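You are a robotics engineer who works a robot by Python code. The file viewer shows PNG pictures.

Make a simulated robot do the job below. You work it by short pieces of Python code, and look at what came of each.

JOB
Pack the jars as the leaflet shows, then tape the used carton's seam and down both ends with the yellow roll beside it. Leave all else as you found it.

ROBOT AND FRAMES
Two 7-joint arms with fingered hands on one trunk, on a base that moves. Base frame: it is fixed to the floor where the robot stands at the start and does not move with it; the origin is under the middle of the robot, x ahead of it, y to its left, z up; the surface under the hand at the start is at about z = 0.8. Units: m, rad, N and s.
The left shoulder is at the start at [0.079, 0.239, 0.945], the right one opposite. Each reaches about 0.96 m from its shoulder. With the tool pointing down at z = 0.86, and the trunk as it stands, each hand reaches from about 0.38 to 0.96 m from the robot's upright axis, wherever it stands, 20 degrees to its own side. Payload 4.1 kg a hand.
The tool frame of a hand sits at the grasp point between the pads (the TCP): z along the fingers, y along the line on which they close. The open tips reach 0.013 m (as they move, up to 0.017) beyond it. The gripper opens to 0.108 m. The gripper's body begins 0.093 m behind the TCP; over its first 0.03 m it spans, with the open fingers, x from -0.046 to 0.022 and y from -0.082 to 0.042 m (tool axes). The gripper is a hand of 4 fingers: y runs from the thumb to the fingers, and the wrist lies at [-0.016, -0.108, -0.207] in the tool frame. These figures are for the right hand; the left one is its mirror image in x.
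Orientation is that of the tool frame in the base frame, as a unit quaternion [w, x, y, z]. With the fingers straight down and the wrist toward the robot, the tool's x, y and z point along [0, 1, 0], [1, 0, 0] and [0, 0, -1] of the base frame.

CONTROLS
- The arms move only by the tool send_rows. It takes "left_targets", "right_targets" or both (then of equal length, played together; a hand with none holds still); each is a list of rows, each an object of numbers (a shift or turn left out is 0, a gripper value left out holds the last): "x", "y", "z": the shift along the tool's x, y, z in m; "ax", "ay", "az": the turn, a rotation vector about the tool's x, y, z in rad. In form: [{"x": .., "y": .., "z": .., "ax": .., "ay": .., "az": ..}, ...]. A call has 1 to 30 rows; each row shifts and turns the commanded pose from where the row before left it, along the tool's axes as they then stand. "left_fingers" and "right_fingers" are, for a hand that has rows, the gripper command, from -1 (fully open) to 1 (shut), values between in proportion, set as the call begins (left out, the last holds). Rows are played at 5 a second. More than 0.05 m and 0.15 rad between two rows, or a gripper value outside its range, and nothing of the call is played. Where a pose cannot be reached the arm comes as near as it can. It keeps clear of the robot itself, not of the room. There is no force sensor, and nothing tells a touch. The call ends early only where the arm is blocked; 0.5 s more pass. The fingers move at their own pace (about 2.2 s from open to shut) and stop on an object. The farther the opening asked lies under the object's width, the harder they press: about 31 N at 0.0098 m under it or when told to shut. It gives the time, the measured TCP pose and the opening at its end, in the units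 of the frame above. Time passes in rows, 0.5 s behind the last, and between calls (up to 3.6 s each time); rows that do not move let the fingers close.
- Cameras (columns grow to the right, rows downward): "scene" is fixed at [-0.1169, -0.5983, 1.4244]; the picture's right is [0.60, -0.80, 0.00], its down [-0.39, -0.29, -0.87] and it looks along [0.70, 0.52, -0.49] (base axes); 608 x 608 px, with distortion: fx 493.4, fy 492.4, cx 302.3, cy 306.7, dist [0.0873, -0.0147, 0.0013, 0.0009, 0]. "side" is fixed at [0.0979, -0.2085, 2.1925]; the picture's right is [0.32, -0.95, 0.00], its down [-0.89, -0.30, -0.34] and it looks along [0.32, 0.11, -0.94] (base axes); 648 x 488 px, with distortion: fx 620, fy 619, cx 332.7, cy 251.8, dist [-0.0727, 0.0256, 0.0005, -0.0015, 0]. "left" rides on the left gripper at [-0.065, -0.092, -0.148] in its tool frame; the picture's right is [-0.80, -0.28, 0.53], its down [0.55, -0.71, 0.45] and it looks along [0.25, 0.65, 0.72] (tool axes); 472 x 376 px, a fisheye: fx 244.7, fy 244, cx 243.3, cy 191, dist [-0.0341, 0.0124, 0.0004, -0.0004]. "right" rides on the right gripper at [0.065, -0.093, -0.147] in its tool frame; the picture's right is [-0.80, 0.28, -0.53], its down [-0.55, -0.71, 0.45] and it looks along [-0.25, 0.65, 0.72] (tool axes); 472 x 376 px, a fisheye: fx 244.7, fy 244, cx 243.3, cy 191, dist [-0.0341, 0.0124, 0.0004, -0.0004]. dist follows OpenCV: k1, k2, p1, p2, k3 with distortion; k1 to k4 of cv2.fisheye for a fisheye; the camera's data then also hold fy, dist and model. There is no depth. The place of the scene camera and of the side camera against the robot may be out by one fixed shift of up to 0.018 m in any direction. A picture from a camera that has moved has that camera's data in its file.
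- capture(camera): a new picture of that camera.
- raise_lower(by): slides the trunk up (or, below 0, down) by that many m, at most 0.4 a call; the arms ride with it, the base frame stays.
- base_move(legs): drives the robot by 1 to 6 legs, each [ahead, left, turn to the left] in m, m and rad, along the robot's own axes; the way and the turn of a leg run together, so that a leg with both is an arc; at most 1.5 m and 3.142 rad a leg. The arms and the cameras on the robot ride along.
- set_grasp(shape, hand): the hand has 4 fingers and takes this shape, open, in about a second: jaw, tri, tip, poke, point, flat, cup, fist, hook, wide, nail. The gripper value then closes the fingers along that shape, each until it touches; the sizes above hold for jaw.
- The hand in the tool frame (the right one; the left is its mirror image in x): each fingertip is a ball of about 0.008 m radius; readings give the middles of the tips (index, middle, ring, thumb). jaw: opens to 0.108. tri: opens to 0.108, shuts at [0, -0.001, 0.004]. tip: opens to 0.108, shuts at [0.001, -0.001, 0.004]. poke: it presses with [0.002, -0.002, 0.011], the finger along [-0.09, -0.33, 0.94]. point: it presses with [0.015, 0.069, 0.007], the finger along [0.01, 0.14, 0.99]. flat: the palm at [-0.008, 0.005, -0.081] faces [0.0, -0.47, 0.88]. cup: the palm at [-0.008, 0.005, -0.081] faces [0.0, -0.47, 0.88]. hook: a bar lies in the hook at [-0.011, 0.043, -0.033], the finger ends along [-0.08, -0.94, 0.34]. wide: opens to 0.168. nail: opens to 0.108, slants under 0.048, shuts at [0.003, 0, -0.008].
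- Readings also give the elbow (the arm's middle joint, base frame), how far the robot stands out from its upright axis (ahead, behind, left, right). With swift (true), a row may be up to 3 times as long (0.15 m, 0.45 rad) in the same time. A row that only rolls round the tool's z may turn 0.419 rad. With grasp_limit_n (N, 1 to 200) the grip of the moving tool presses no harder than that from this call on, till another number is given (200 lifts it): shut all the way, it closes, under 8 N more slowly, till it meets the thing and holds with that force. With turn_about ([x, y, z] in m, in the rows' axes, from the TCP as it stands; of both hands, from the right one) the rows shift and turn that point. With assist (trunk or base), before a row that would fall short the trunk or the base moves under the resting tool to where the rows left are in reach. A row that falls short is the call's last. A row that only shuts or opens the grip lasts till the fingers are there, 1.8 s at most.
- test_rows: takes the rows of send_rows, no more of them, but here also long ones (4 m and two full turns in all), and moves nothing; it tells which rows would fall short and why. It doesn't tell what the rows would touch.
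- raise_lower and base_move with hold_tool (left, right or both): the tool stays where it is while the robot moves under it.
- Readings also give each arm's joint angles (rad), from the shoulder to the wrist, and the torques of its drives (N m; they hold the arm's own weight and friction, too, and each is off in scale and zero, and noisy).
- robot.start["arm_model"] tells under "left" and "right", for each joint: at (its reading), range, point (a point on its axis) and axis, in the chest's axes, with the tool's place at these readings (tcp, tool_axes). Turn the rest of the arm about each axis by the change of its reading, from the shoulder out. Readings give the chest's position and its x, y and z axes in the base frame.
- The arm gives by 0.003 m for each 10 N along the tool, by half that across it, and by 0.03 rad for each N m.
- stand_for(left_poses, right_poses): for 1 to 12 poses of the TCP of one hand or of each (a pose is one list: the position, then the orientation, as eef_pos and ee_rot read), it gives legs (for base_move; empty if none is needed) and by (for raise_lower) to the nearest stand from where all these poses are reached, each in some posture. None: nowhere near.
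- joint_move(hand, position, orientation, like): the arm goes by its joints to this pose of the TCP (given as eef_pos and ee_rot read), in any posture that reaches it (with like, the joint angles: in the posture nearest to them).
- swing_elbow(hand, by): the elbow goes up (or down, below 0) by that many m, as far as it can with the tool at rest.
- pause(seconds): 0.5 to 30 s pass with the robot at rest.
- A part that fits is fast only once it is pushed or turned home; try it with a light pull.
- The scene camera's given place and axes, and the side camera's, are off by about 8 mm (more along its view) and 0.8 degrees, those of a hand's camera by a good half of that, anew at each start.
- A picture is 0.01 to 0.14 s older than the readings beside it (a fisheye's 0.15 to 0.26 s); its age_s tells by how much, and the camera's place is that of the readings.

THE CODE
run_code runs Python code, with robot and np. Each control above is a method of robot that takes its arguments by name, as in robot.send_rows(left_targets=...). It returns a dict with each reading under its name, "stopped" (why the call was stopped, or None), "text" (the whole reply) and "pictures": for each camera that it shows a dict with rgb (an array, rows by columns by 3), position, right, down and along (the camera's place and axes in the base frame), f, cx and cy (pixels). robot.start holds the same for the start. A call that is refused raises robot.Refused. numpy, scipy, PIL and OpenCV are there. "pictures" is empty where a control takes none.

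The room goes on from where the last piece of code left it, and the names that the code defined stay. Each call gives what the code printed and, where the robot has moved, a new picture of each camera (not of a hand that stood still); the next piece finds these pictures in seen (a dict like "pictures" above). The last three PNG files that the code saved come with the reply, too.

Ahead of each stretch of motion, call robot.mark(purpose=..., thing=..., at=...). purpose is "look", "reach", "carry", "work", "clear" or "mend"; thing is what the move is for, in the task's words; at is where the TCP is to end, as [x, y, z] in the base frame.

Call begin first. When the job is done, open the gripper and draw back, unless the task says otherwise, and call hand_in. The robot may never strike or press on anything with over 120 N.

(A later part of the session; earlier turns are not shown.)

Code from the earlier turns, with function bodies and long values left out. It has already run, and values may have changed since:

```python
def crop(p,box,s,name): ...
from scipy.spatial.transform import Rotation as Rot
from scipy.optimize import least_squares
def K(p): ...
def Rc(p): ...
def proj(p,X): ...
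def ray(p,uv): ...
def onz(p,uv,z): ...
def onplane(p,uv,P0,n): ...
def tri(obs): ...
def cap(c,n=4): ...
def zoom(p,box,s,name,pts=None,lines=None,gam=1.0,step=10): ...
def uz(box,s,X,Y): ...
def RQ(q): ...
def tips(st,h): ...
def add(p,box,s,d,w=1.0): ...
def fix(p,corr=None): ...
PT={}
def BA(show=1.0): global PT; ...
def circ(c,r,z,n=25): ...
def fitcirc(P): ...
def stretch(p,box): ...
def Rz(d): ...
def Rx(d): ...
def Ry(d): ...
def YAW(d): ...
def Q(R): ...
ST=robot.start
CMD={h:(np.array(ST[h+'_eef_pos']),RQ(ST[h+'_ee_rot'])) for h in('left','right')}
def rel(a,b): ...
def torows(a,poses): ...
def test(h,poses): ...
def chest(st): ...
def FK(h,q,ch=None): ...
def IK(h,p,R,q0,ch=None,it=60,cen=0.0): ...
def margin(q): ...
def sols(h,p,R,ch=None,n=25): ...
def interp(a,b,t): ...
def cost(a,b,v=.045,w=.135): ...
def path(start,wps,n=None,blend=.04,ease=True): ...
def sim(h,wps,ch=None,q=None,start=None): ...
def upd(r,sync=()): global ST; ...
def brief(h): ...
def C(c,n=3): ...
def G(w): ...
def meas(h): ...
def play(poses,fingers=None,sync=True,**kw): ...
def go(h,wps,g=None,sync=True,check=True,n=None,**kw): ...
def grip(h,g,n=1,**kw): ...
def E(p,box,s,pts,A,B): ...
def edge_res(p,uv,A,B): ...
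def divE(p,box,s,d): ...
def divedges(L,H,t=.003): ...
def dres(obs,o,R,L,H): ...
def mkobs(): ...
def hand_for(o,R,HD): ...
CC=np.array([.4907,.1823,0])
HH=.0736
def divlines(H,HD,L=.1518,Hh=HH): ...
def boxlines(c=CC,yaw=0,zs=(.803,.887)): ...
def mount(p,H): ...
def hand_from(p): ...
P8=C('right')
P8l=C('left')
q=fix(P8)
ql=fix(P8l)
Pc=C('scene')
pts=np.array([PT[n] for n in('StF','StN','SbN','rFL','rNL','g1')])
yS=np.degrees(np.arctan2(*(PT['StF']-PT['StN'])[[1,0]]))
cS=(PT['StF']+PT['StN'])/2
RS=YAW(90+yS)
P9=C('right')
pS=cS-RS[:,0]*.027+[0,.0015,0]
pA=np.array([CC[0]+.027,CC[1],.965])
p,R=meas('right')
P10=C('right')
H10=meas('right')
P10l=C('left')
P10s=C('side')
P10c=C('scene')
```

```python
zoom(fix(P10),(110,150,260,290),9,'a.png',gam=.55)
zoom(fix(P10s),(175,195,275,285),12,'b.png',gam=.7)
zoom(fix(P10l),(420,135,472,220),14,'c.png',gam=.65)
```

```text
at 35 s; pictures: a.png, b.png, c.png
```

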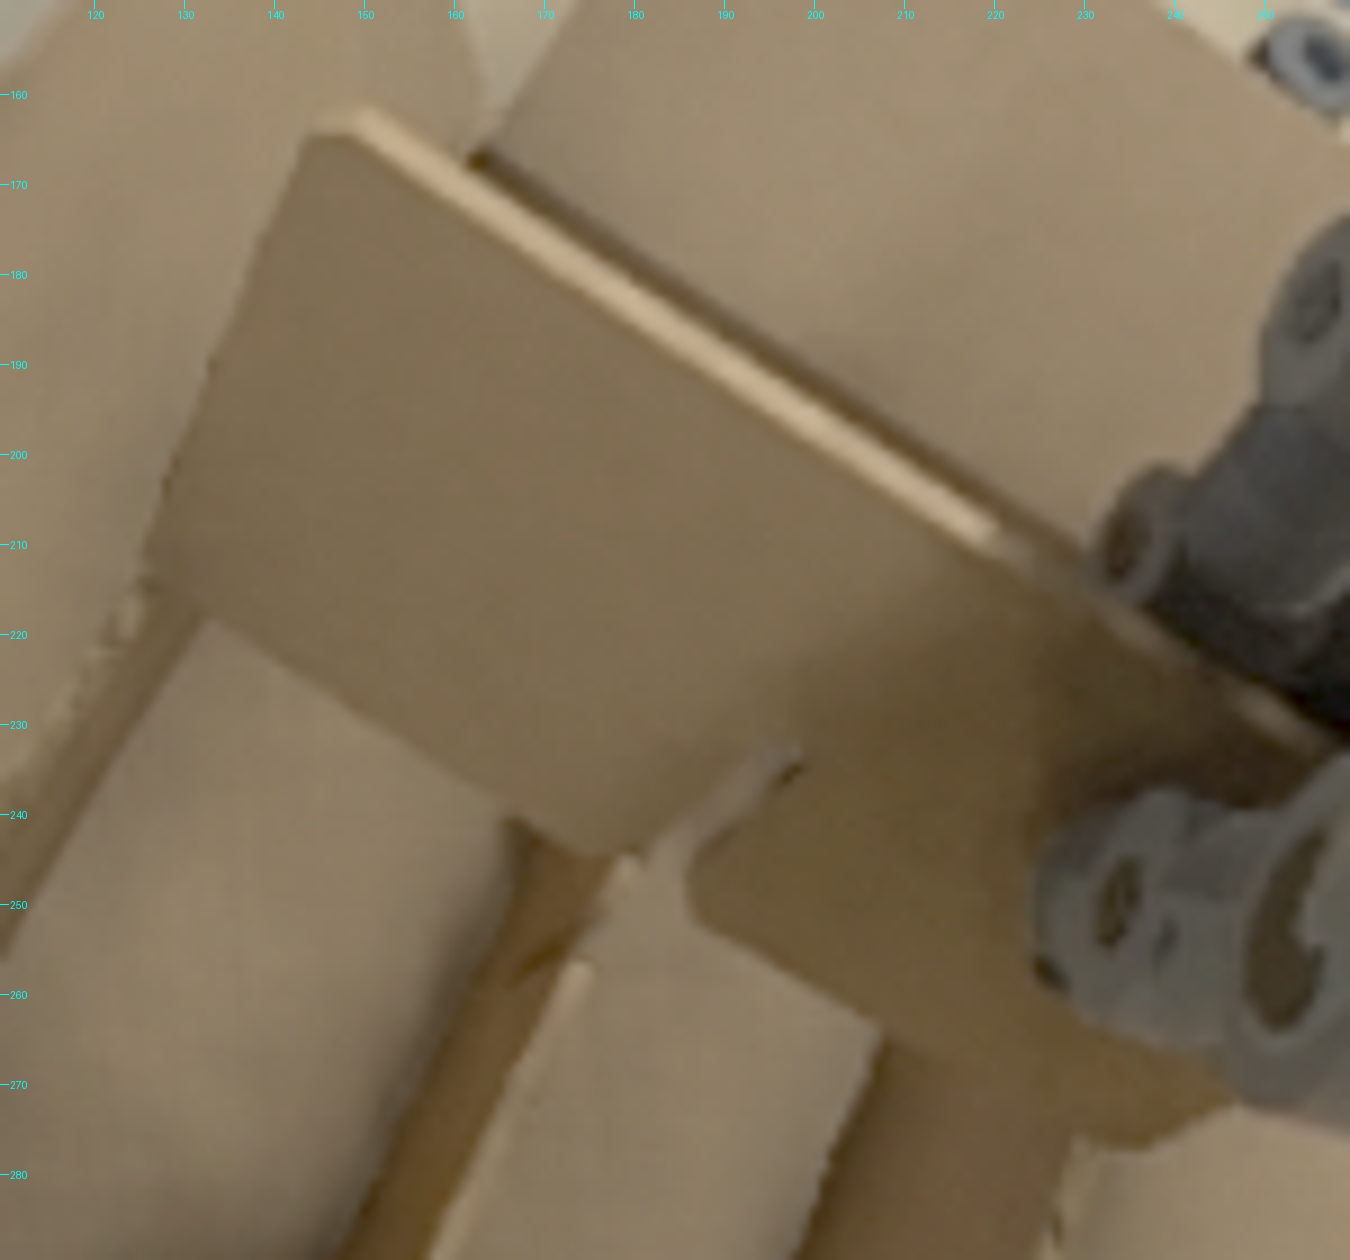

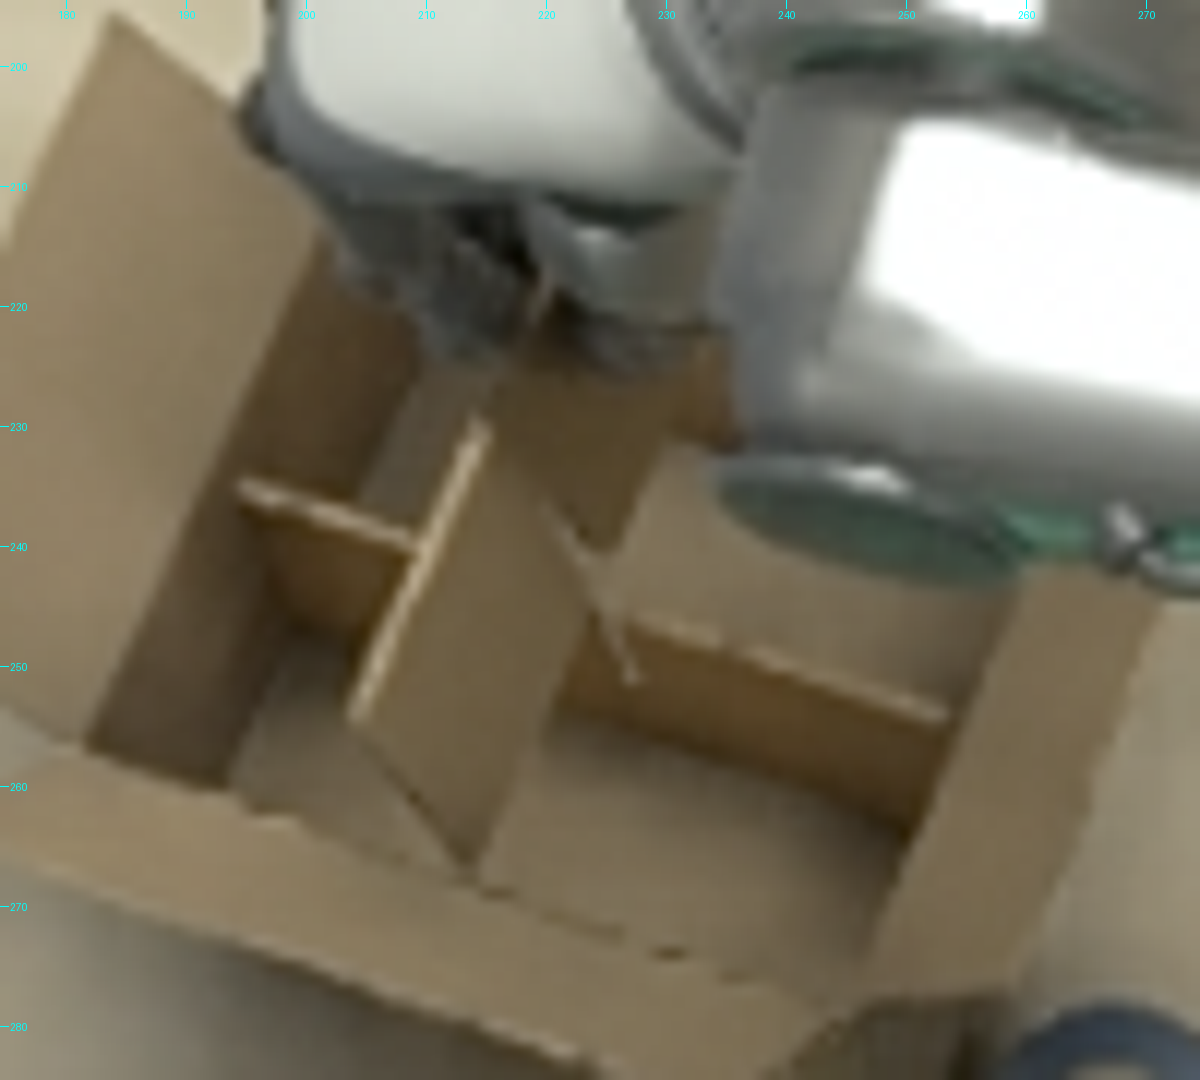

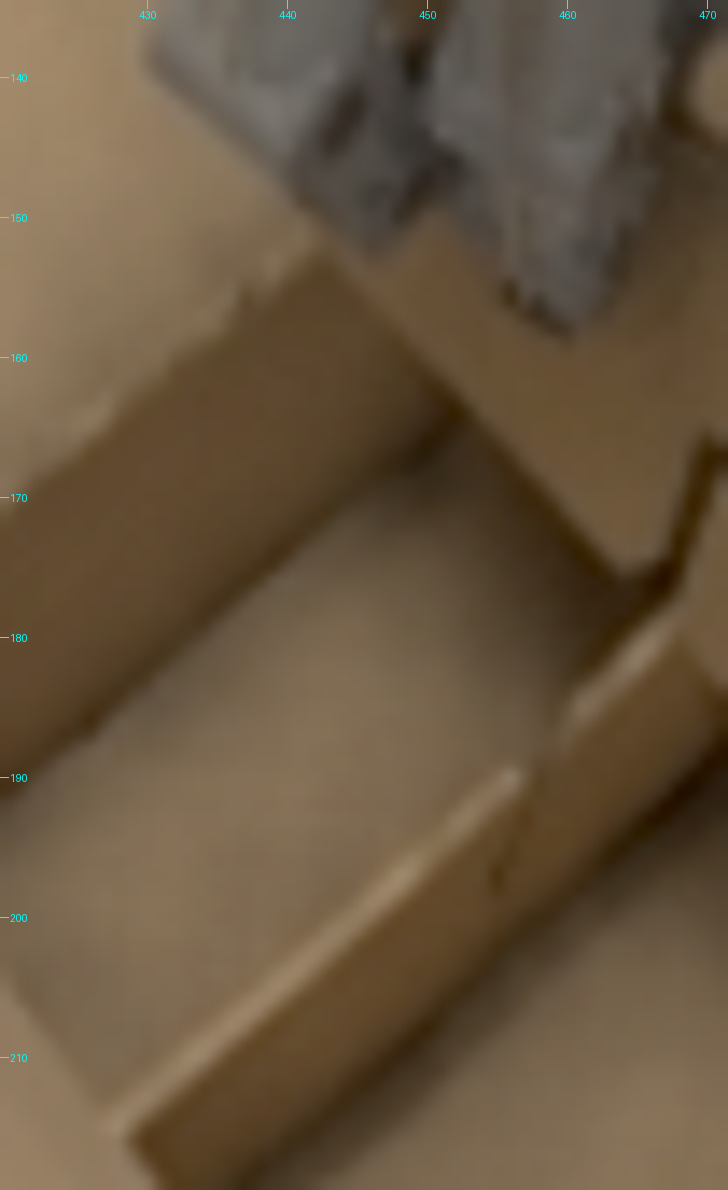

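```python
def divedges(L,H,t=.003):
    a,b=L/2,-t/2
    return dict(top=([a,b,0],[-a,b,0]),topmid=([a,0,0],[-a,0,0]),bot=([a,b,H],[-a,b,H]),botfar=([a,-b,H],[-a,-b,H]),left=([a,b,0],[a,b,H]),right=([-a,b,0],[-a,b,H]),leftfar=([a,-b,0],[a,-b,H]),topfar=([a,-b,0],[-a,-b,0]),slot=([0,b,0],[0,b,H]))
oR=divE(P10,(110,150),9,dict(top=[(360,140),(690,350),(975,552),(1290,740)],left=[(308,145),(215,360),(147,545)],bot=[(215,618),(360,710),(500,808),(580,853),(700,922),(885,1025)],right=[(1150,1145),(1235,1105)],slot=[(785,762),(690,838)]))
oS=divE(P10s,(175,195),12,dict(topmid=[(482,425),(358,715)],left=[(372,760),(470,875)],bot=[(478,870),(595,610),(668,447)]))
oL=divE(P10l,(420,135),14,dict(botfar=[(330,265),(470,410),(615,575)]))
oC=divE(P10c,(140,230),10,dict(left=[(152,560),(192,745)],right=[(600,370),(643,635)],top=[(165,545),(460,410)]))
for w in (0,.5):
    def res(x):
        L,H=x[:2]; Rh=H10[1]@Rot.from_rotvec(x[5:8]).as_matrix(); oh=H10[0]+H10[1]@x[2:5]
        pinch=H10[0]+H10[1]@np.array([0,-.003,.0035])
        return np.concatenate([dres(oR,oh,Rh,L,H),w*np.array(dres(oS+oL+oC,oh,Rh,L,H)),[(pinch-oh)@Rh[:,1]/.002,(L-.1218)/.001,(H-.0736)/.001]])
    s=least_squares(res,[.122,.073,.03,0,-.014,0,0,0],x_scale=.01)
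    Rh=H10[1]@Rot.from_rotvec(s.x[5:8]).as_matrix(); oh=H10[0]+H10[1]@s.x[2:5]
    print('L,H',s.x[:2],'hand',s.x[2:5],np.degrees(s.x[5:8]),'rms',np.sqrt(np.mean(s.fun**2)),'top',oh,'bottom',oh+Rh[:,2]*s.x[1]); DS=s.x.copy()
    print(np.round(dres(oS+oL+oC,oh,Rh,*s.x[:2]),1))
q=fix(P10); ql=fix(P10l); qs=fix(P10s)
print('slot mouth',tri([(q,uz((110,150),9,628,868)),(ql,uz((420,135),14,520,775))]),tri([(q,uz((110,150),9,578,965)),(ql,uz((420,135),14,578,700))]))
for z in (.877,.880):
    print(z,'R',[onz(q,uz((110,150),9,*u),z) for u in [(628,868),(578,965),(445,1250)]],onz(q,uz((90,110),5.5,322,1120),z))
    print('L',[onz(ql,uz((420,135),14,*u),z) for u in [(520,775),(578,700),(120,1120)]])
    print('S',[onz(qs,uz((175,195),12,*u),z) for u in [(238,488),(945,718)]])
for z in (.889,.891): print('rim',[onz(q,uz((90,110),5.5,*u),z) for u in [(185,610),(60,810),(760,975),(680,1190)]])
print('floor',[onz(q,uz((90,110),5.5,*u),.804) for u in [(238,600),(25,960),(650,848),(503,1215)]])
```

```text
L,H [0.1212 0.0738] hand [ 0.0301  0.0013 -0.0197] [ 5.4918  0.2992 -0.3462] rms 0.35323371827987526 top [0.4877 0.1826 0.9845] bottom [0.4875 0.1752 0.9111]
[-0.8 -0.5  2.3  1.5 -0.4 -0.   0.2 -1.2 -1.3 -1.6  1.6  1.5  0.7  0.7  1.5  0.3]
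L,H [0.1217 0.0739] hand [ 0.0305  0.0027 -0.0176] [ 5.953  -0.2569  0.1374] rms 0.46395130481741614 top [0.4874 0.184  0.9824] bottom [0.4878 0.176  0.909 ]
[-0.5 -0.1  1.6  1.1 -0.2  0.1  0.2 -0.6 -0.4 -0.6  0.9  1.   0.4  0.8  0.9 -0.1]
slot mouth (array([0.4906, 0.1883, 0.8784]), [array([-0.2, -0.1]), array([-0.1, -0.1])]) (array([0.4916, 0.175 , 0.8773]), [array([0.8, 0.3]), array([0.3, 0.4])])
0.877 R [array([0.491 , 0.1889, 0.877 ]), array([0.4908, 0.175 , 0.877 ]), array([0.4912, 0.137 , 0.877 ])] [0.4917 0.109  0.877 ]
L [array([0.4907, 0.1876, 0.877 ]), array([0.4926, 0.1748, 0.877 ]), array([0.491 , 0.2549, 0.877 ])]
S [array([0.4906, 0.2581, 0.877 ]), array([0.4915, 0.113 , 0.877 ])]
0.88 R [array([0.4905, 0.1877, 0.88  ]), array([0.4903, 0.1739, 0.88  ]), array([0.4907, 0.1364, 0.88  ])] [0.4912 0.1087 0.88  ]
L [array([0.4901, 0.1892, 0.88  ]), array([0.4919, 0.1765, 0.88  ]), array([0.4904, 0.256 , 0.88  ])]
S [array([0.4898, 0.257 , 0.88  ]), array([0.4906, 0.1123, 0.88  ])]
rim [array([0.4278, 0.1746, 0.889 ]), array([0.4277, 0.1313, 0.889 ]), array([0.5539, 0.1698, 0.889 ]), array([0.5535, 0.1239, 0.889 ])]
rim [array([0.428 , 0.1739, 0.891 ]), array([0.4279, 0.1309, 0.891 ]), array([0.553 , 0.1691, 0.891 ]), array([0.5526, 0.1236, 0.891 ])]
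floor [array([0.4291, 0.2164, 0.804 ]), array([0.429 , 0.1121, 0.804 ]), array([0.5513, 0.2172, 0.804 ]), array([0.5521, 0.1126, 0.804 ])]
at 35 s; pictures: none, as the robot has not moved
```

```python
HDs=(np.array([.0303,.002,-.0185]),Rot.from_rotvec(np.radians([5.7,0,-.1])).as_matrix())
Td=(H10[0]+H10[1]@HDs[0],H10[1]@HDs[1])
c=CMD['right']; HDc=(c[1].T@(Td[0]-c[0]),c[1].T@Td[1])
X=np.array([.4907,.1817])
t=hand_for([*X,.893+HH],YAW(90),HDc); print(t[0])
go('right',[(t[0],t[1],.008)],sync=False)
P11=C('right'); P11l=C('left'); P11s=C('side'); H11=meas('right')
def dl(o,R,L,H=HH):
    a=L/2;b=-.0015
    return [[np.array(o)+R@np.array(v) for v in [[a,b,0],[-a,b,0],[-a,b,H],[a,b,H],[a,b,0]]],[np.array(o)+R@np.array(v) for v in [[0,b,H/2],[0,b,H]]]]
LL=[[[.4908,.258,.8778],[.4908,.106,.8778]]]
L=dl([*X,.893+HH],YAW(90),.1217)+LL
zoom(fix(P11),(110,150,260,290),9,'a.png',lines=L,gam=.55)
zoom(fix(P11s),(175,195,275,285),12,'b.png',lines=L,gam=.7)
zoom(fix(P11l),(420,135,472,220),14,'c.png',lines=L,gam=.65)
```

```text
[0.5208 0.1826 0.9482]
right t 36.0 pos [0.5193, 0.1827, 0.948] err mm [-1.5  0.1 -0.2] rot err deg [-0.1 -0.1 -0. ] w 0.0006 q [1.564, 0.532, -1.288, 1.906, 1.518, -0.798, 0.154] elbow [0.4698, -0.2857, 1.1468] stopped None
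at 36 s; pictures: scene, right, side, a.png, b.png, c.png
```

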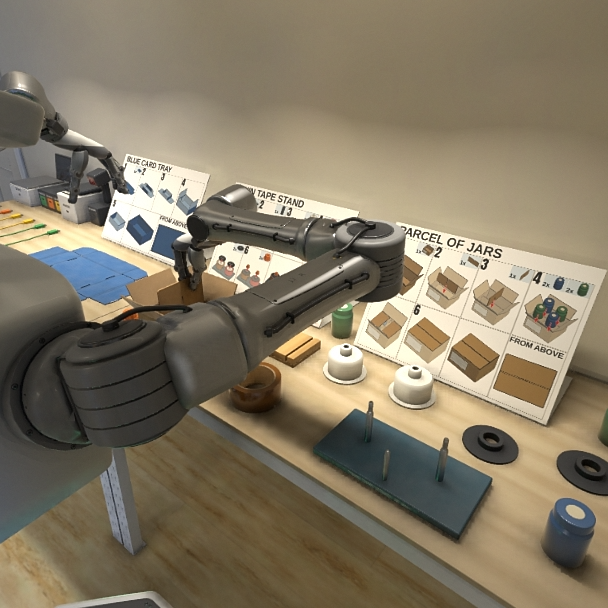

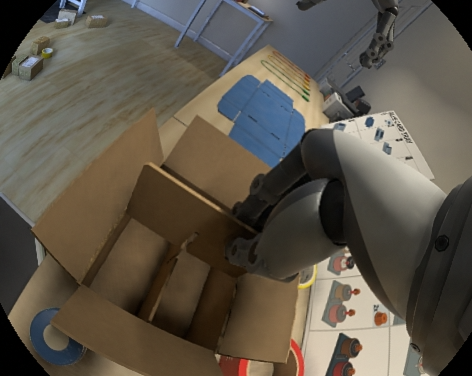

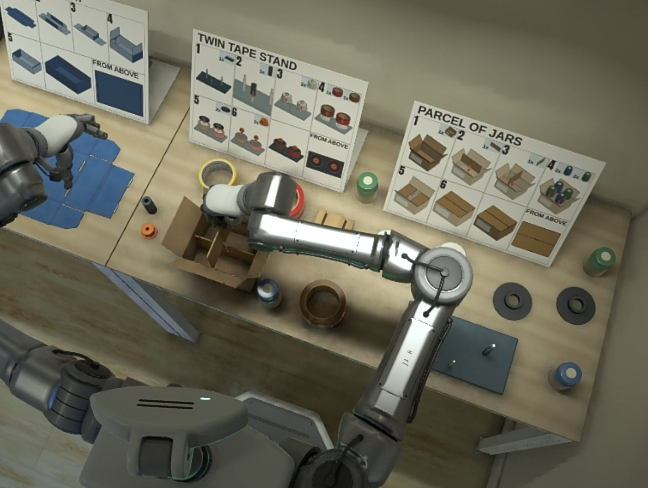

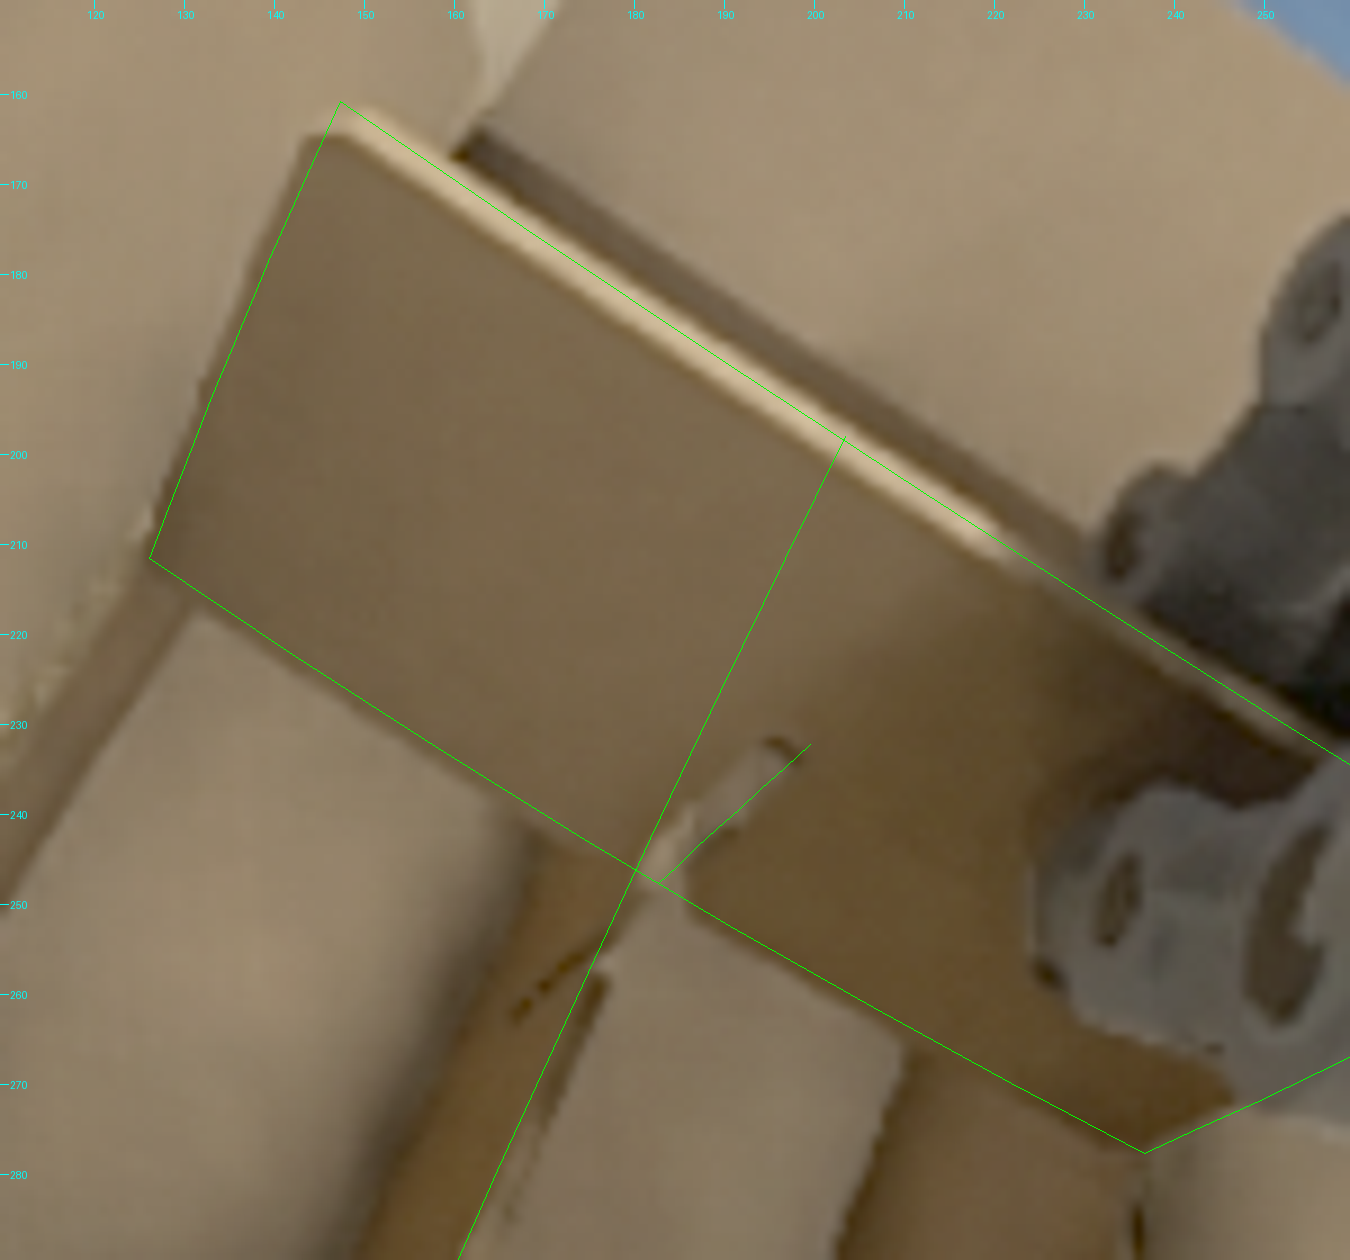

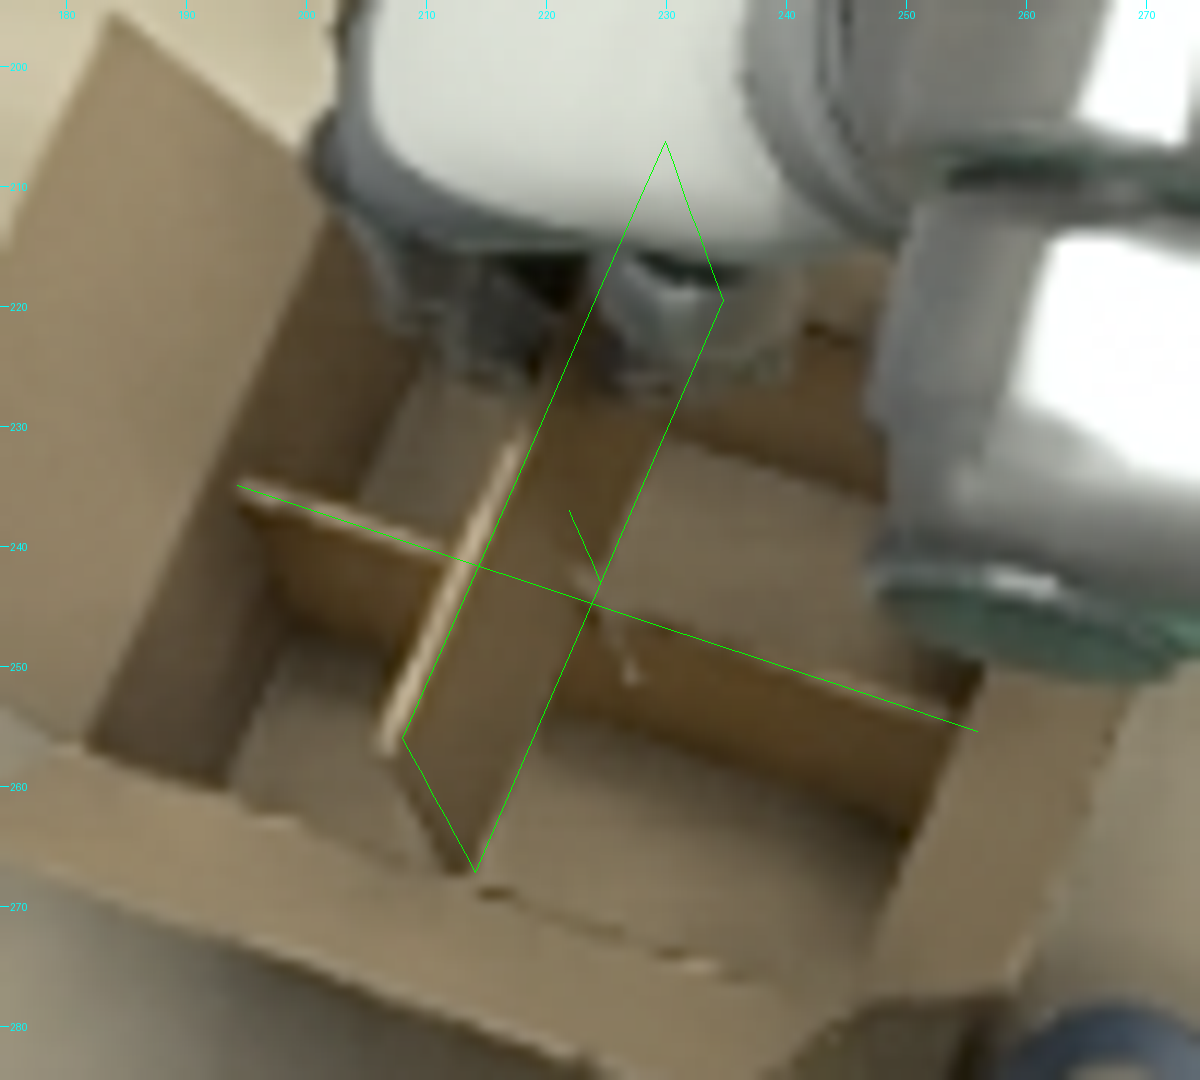

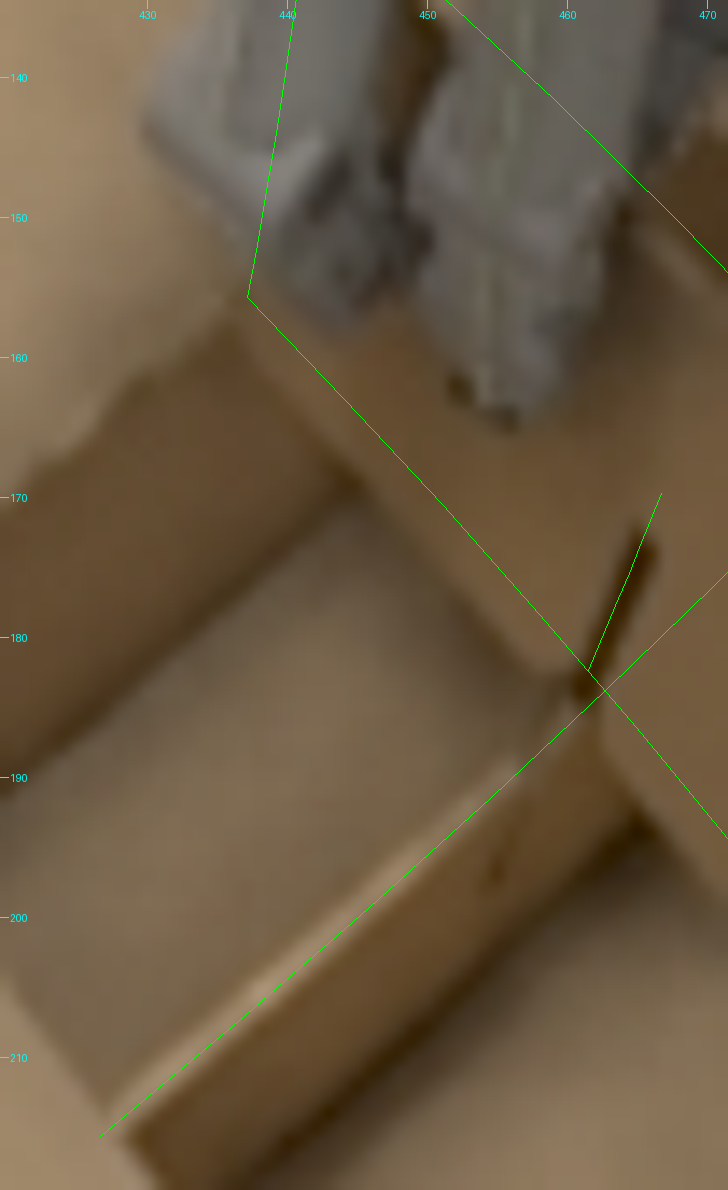

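```python
p,R=CMD['right']
go('right',[(p+[.0017,-.0003,-.002],R,.003,.001),(p+[.0017,-.0003,-.022],R,.005,.001),(p+[.0017,-.0003,-.05],R,.008)],sync=False)
P12=C('right'); P12l=C('left'); P12s=C('side'); print(ST['right_joint torques'])
L=dl([*X,.843+HH],YAW(90),.1217)+LL
zoom(fix(P12),(110,120,290,320),6.5,'a.png',lines=L,gam=.55)
zoom(fix(P12s),(175,195,275,285),12,'b.png',lines=L,gam=.7)
```

```text
right t 38.5 pos [0.5211, 0.1822, 0.8987] err mm [-1.4 -0.1  0.5] rot err deg [-0.2 -0.1 -0. ] w 0.0015 q [1.489, 0.506, -1.34, 1.894, 1.422, -0.759, 0.152] elbow [0.4757, -0.2884, 1.1143] stopped None
[19.64, 3.56, 12.08, 0.03, -0.85, 1.21, 0.03]
at 38 s; pictures: scene, right, side, a.png, b.png
```

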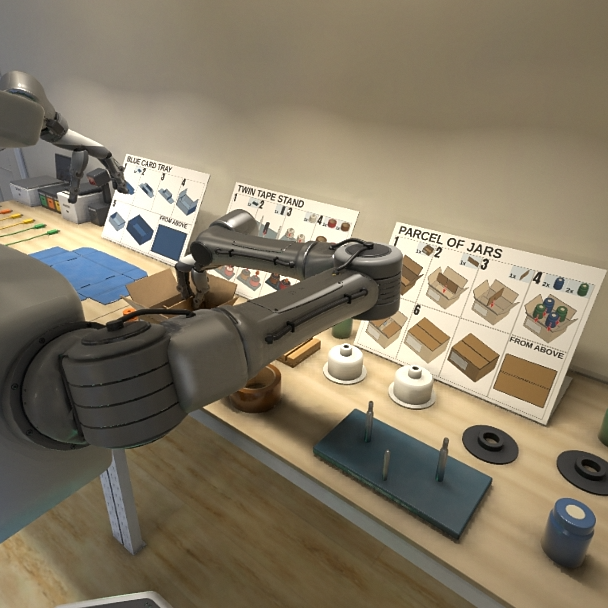

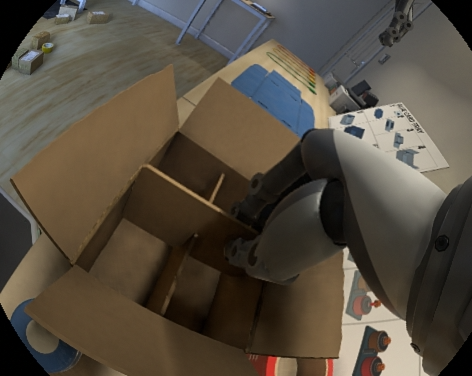

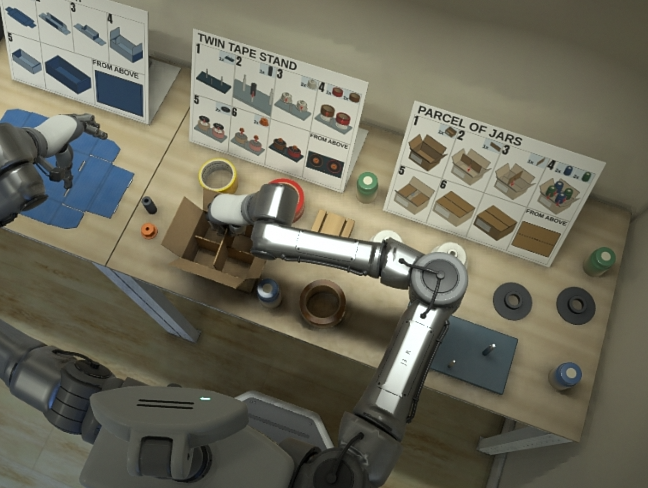

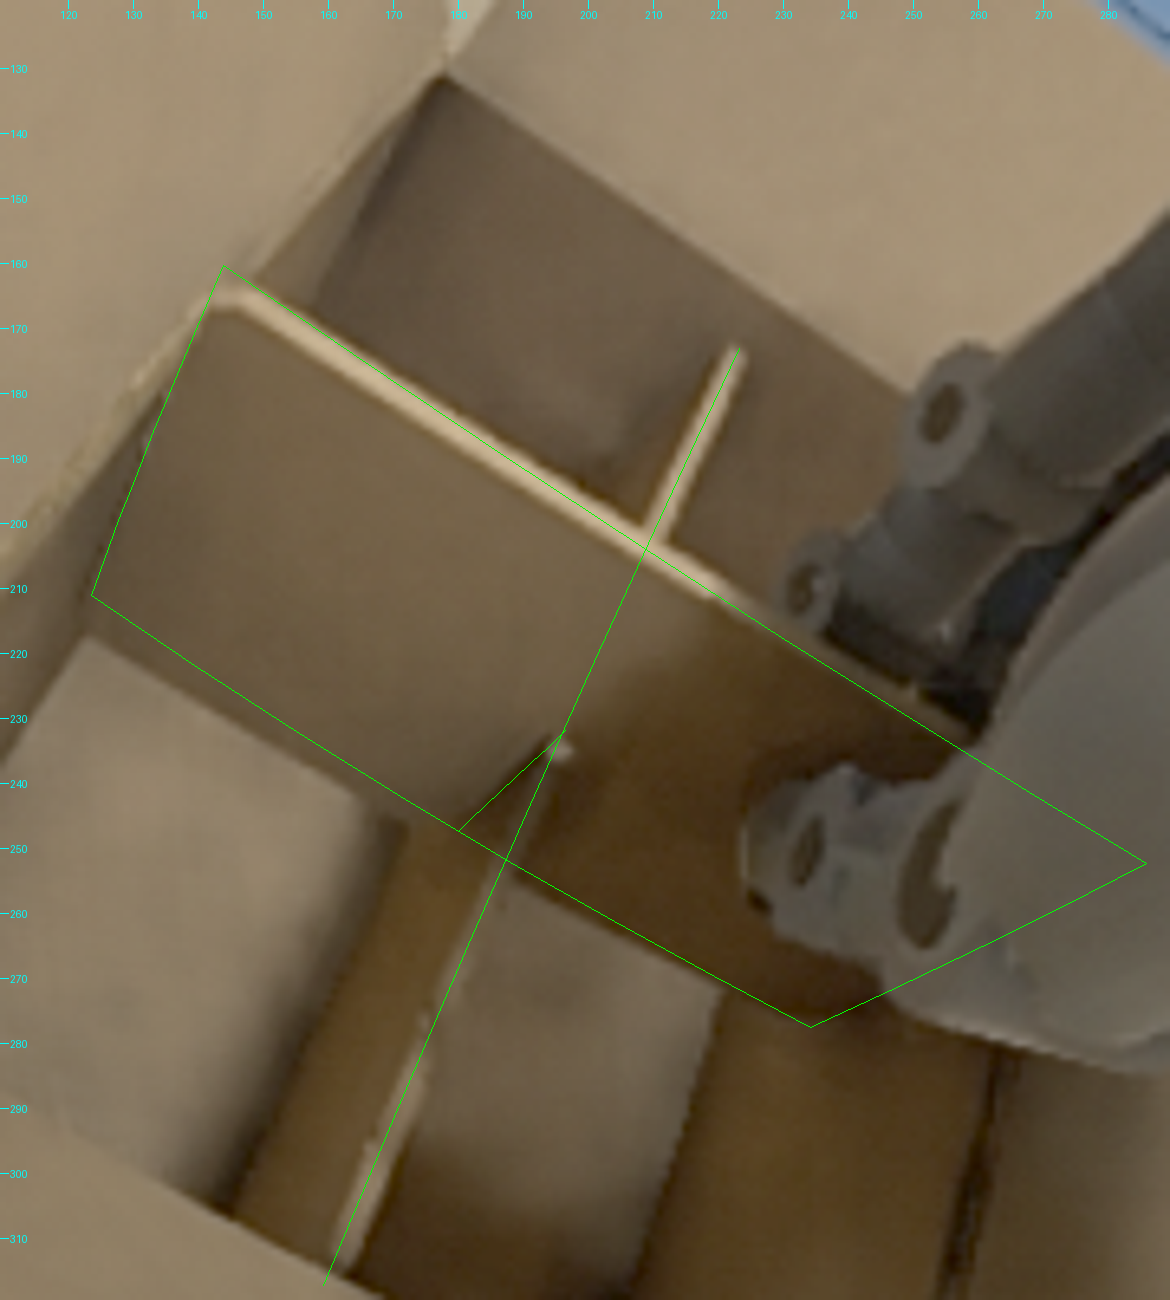

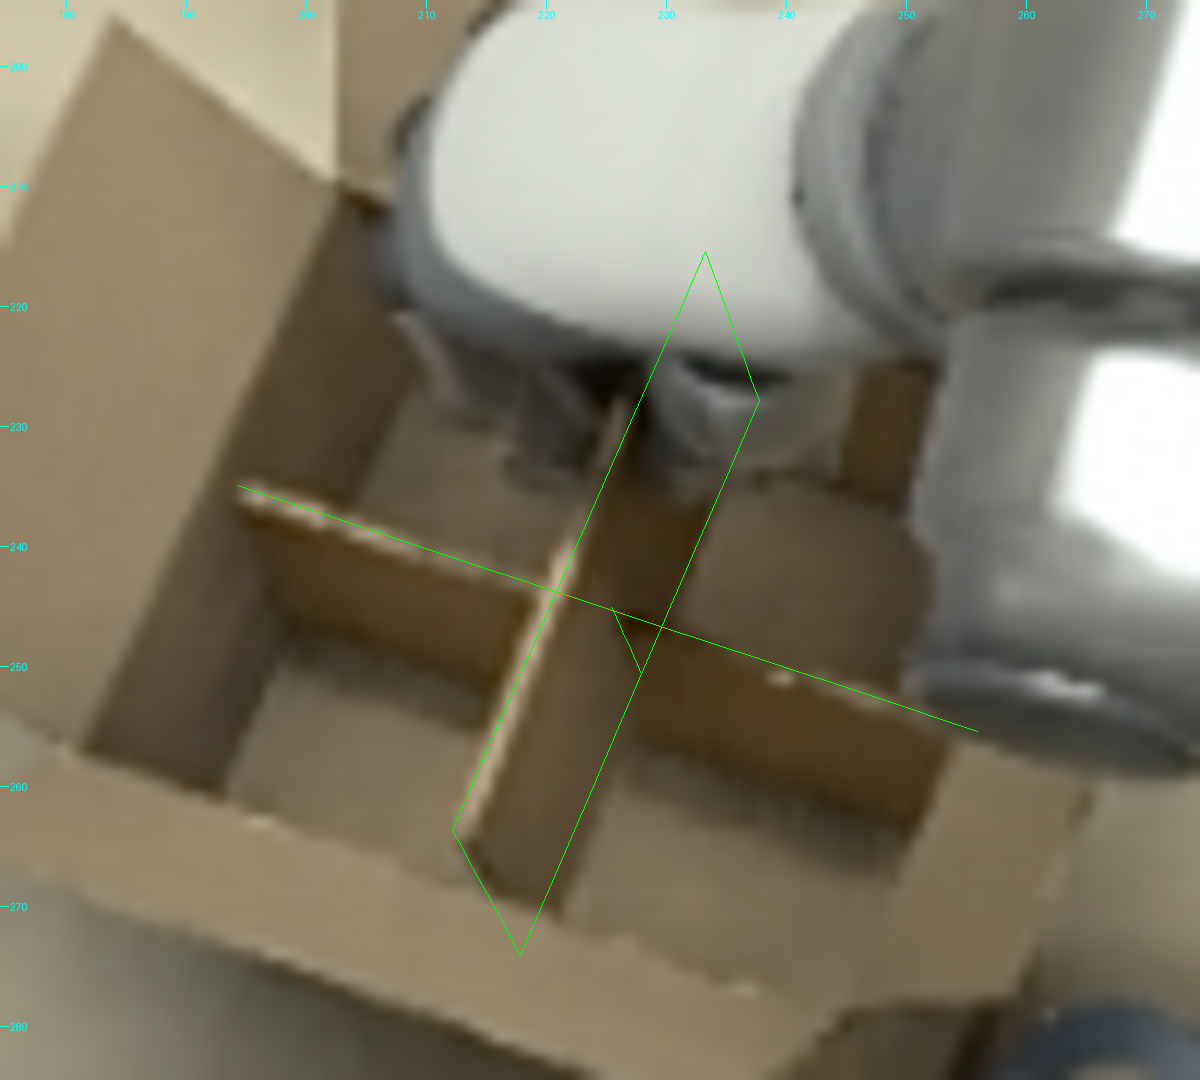

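```python
p,R=CMD['right']
go('right',[(p+[0,-.0015,-.01],R,.006,.001),(p+[0,-.0015,-.032],R,.007,.001),(p+[0,-.0015,-.040],R,.004)],sync=False)
P13=C('right'); P13l=C('left'); P13s=C('side'); print(ST['right_joint torques'])
L=dl([*X,.8778],YAW(90),.1217)+LL
zoom(fix(P13),(110,100,290,320),6,'a.png',lines=L,gam=.5)
zoom(fix(P13s),(175,195,275,285),12,'b.png',lines=L,gam=.7)
```

```text
right t 40.6 pos [0.5223, 0.182, 0.8625] err mm [-0.2  1.2  4.3] rot err deg [ 0.1 -0.6  0.1] w 0.0017 q [1.428, 0.485, -1.377, 1.88, 1.346, -0.728, 0.148] elbow [0.4719, -0.2876, 1.0872] stopped None
[16.83, 3.82, 8.03, 0.11, -0.58, -0.07, 0.09]
at 41 s; pictures: scene, right, side, a.png, b.png
```

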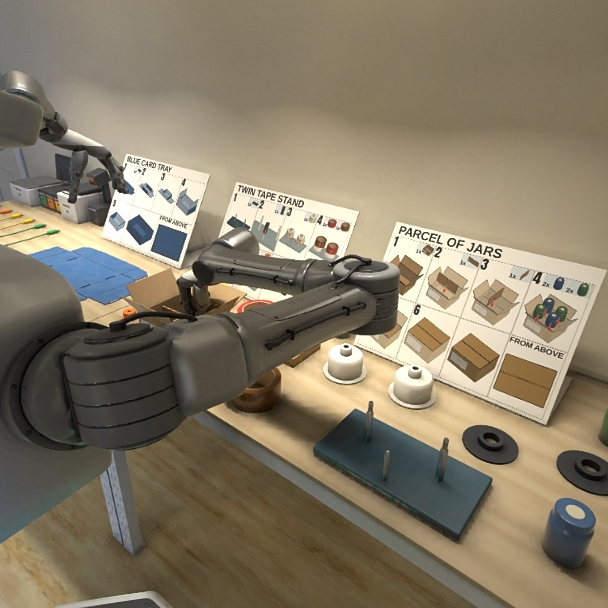

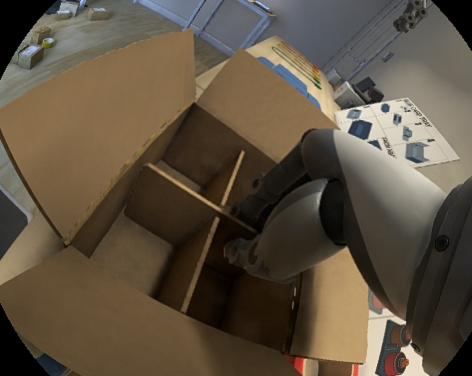

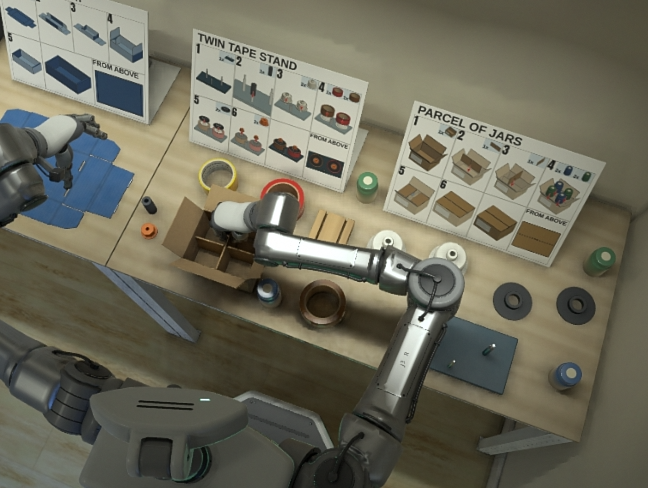

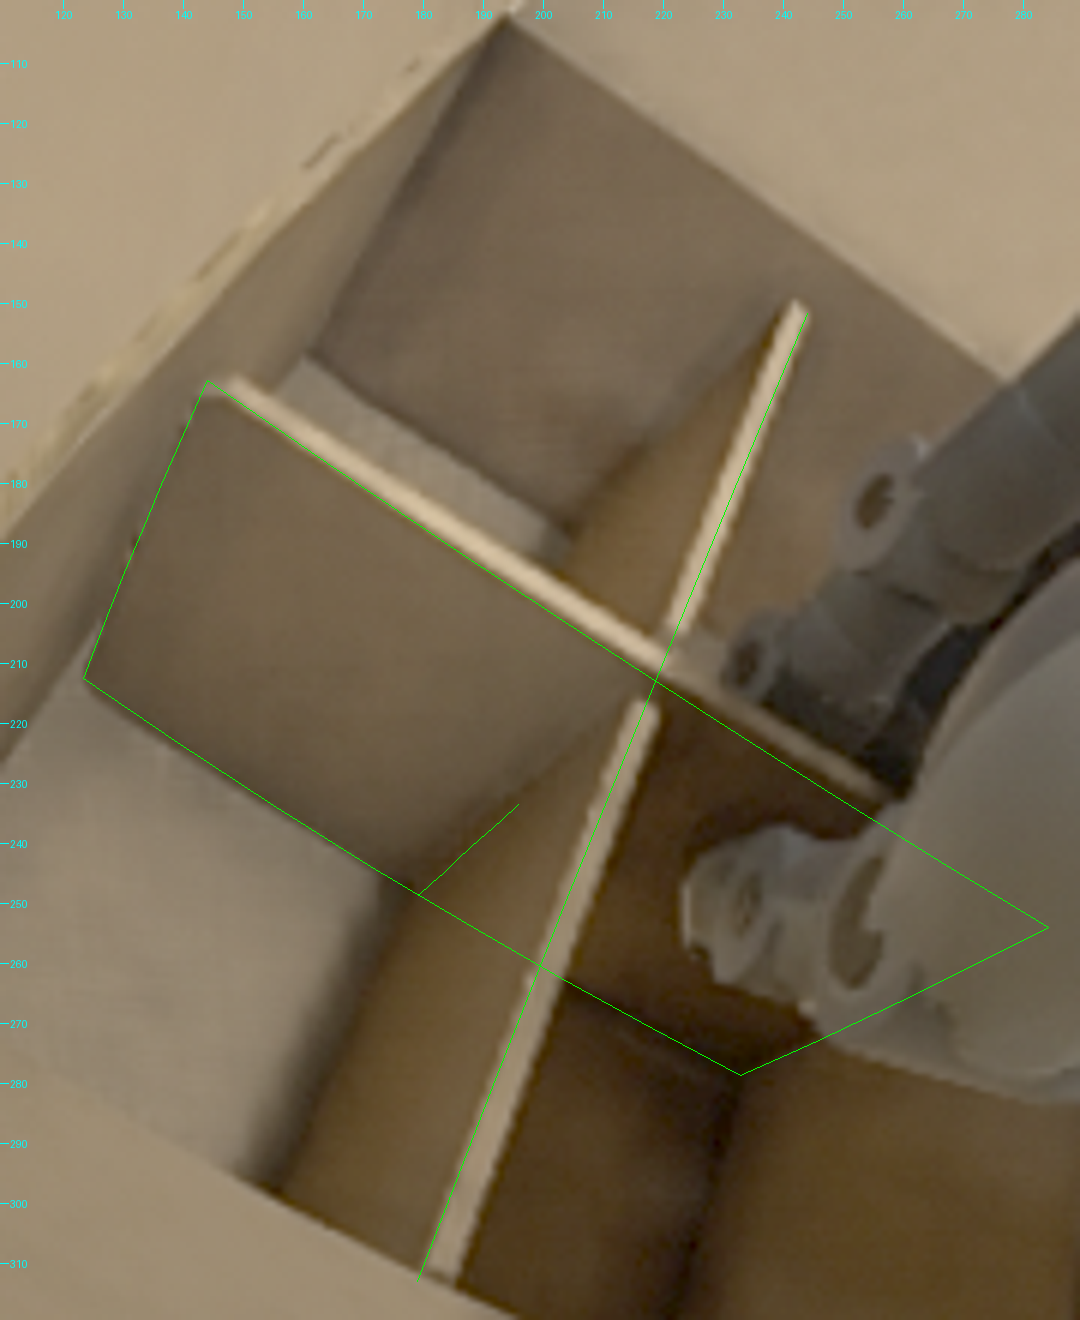

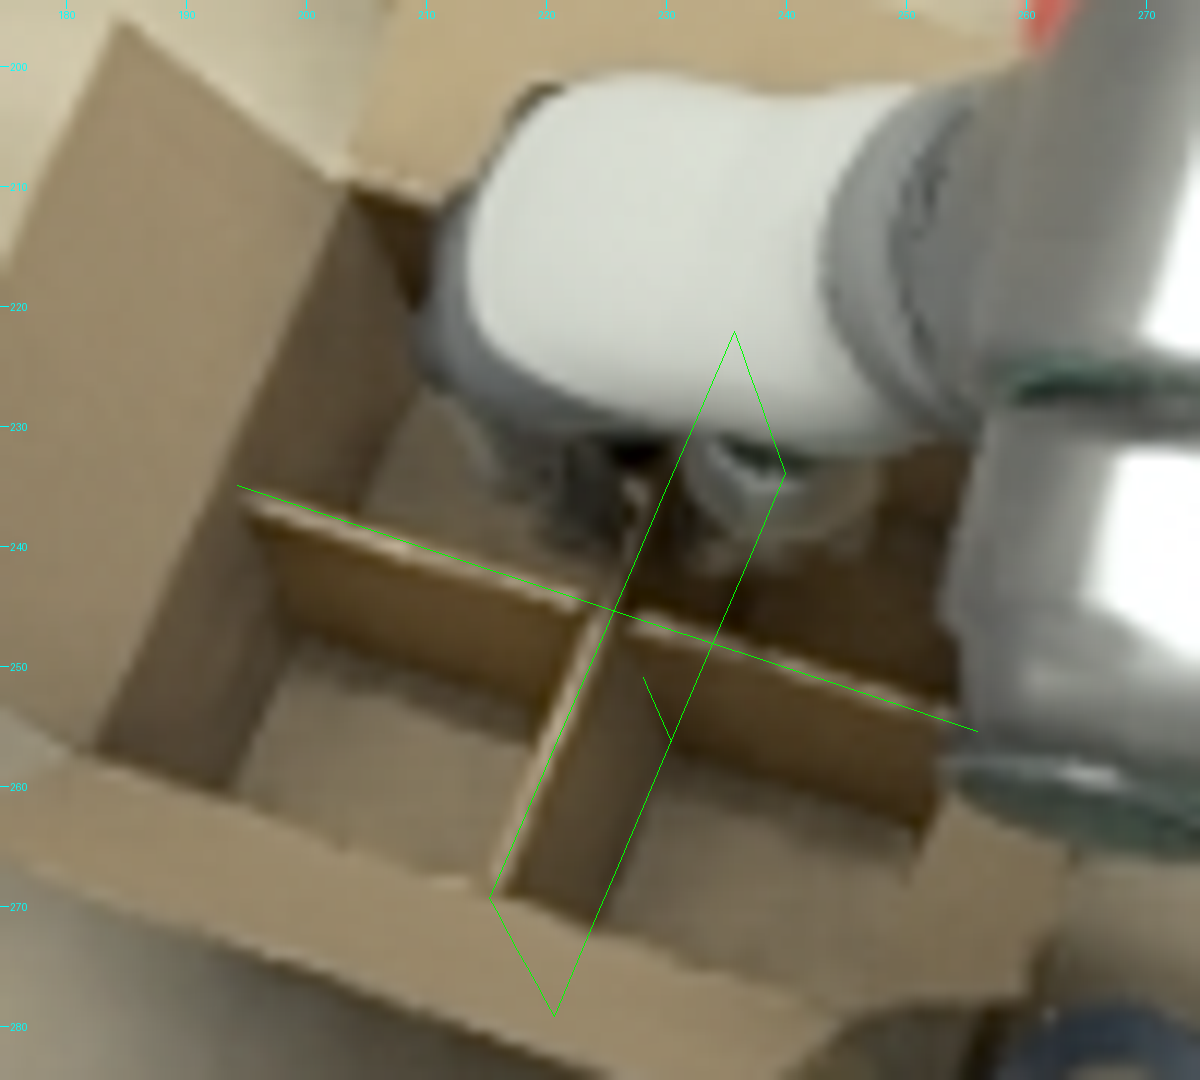

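```python
robot.mark(purpose='clear',thing='short divider',at=[.521,.182,1.0])
p,R=CMD['right']
play({'right':[(p+[0,0,.002],R),(p+[0,0,.004],R),(p+[0,0,.004],R)]},{'right':G(.022)},sync=False)
g1=PT['g1']
robot.mark(purpose='reach',thing='green jar',at=[float(g1[0]),float(g1[1]),.874])
p,R=meas('right')
go('right',[(p+[0,0,.035],R,.02,.005),(p+[0,0,.14],R,.045,.05),([g1[0]-.03,g1[1],.985],YAW(58),.045)])
upd(robot.set_grasp(shape='tip',hand='right')); print(ST['right_fingertips'])
P14=C('right'); P14s=C('side'); P14l=C('left')
zoom(fix(P14s),(150,170,310,310),7,'a.png',lines=boxlines(),pts=[PT[n] for n in ['FfL','FfR','LfF','LfN','NfL','NfR','RfF','RfN']],gam=.7)
zoom(fix(P14),(100,130,340,376),4.5,'b.png',pts=[g1],gam=.7)
```

```text
right t 41.7 pos [0.5216, 0.1814, 0.8625] err mm [-0.9  0.6  0.3] rot err deg [-0.2 -0.1 -0. ] w 0.0193 q [1.433, 0.487, -1.374, 1.881, 1.354, -0.733, 0.152] elbow [0.4704, -0.2829, 1.0869] stopped None
right t 44.6 pos [0.7258, -0.0724, 0.9831] err mm [-0.   0.1 -1.9] rot err deg [ 0.1  0.1 -0.2] w 0.0244 q [1.527, 0.878, -1.223, 1.6, 1.679, -0.988, 0.038] elbow [0.4312, -0.4099, 1.1646] stopped None
[[0.0013, 0.06, 0.0037], [-0.0102, -0.0047, -0.0463], [-0.0267, -0.0085, -0.0597], [-0.007, -0.0597, 0.0015]]
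at 45 s; pictures: scene, right, side, a.png, b.png
```

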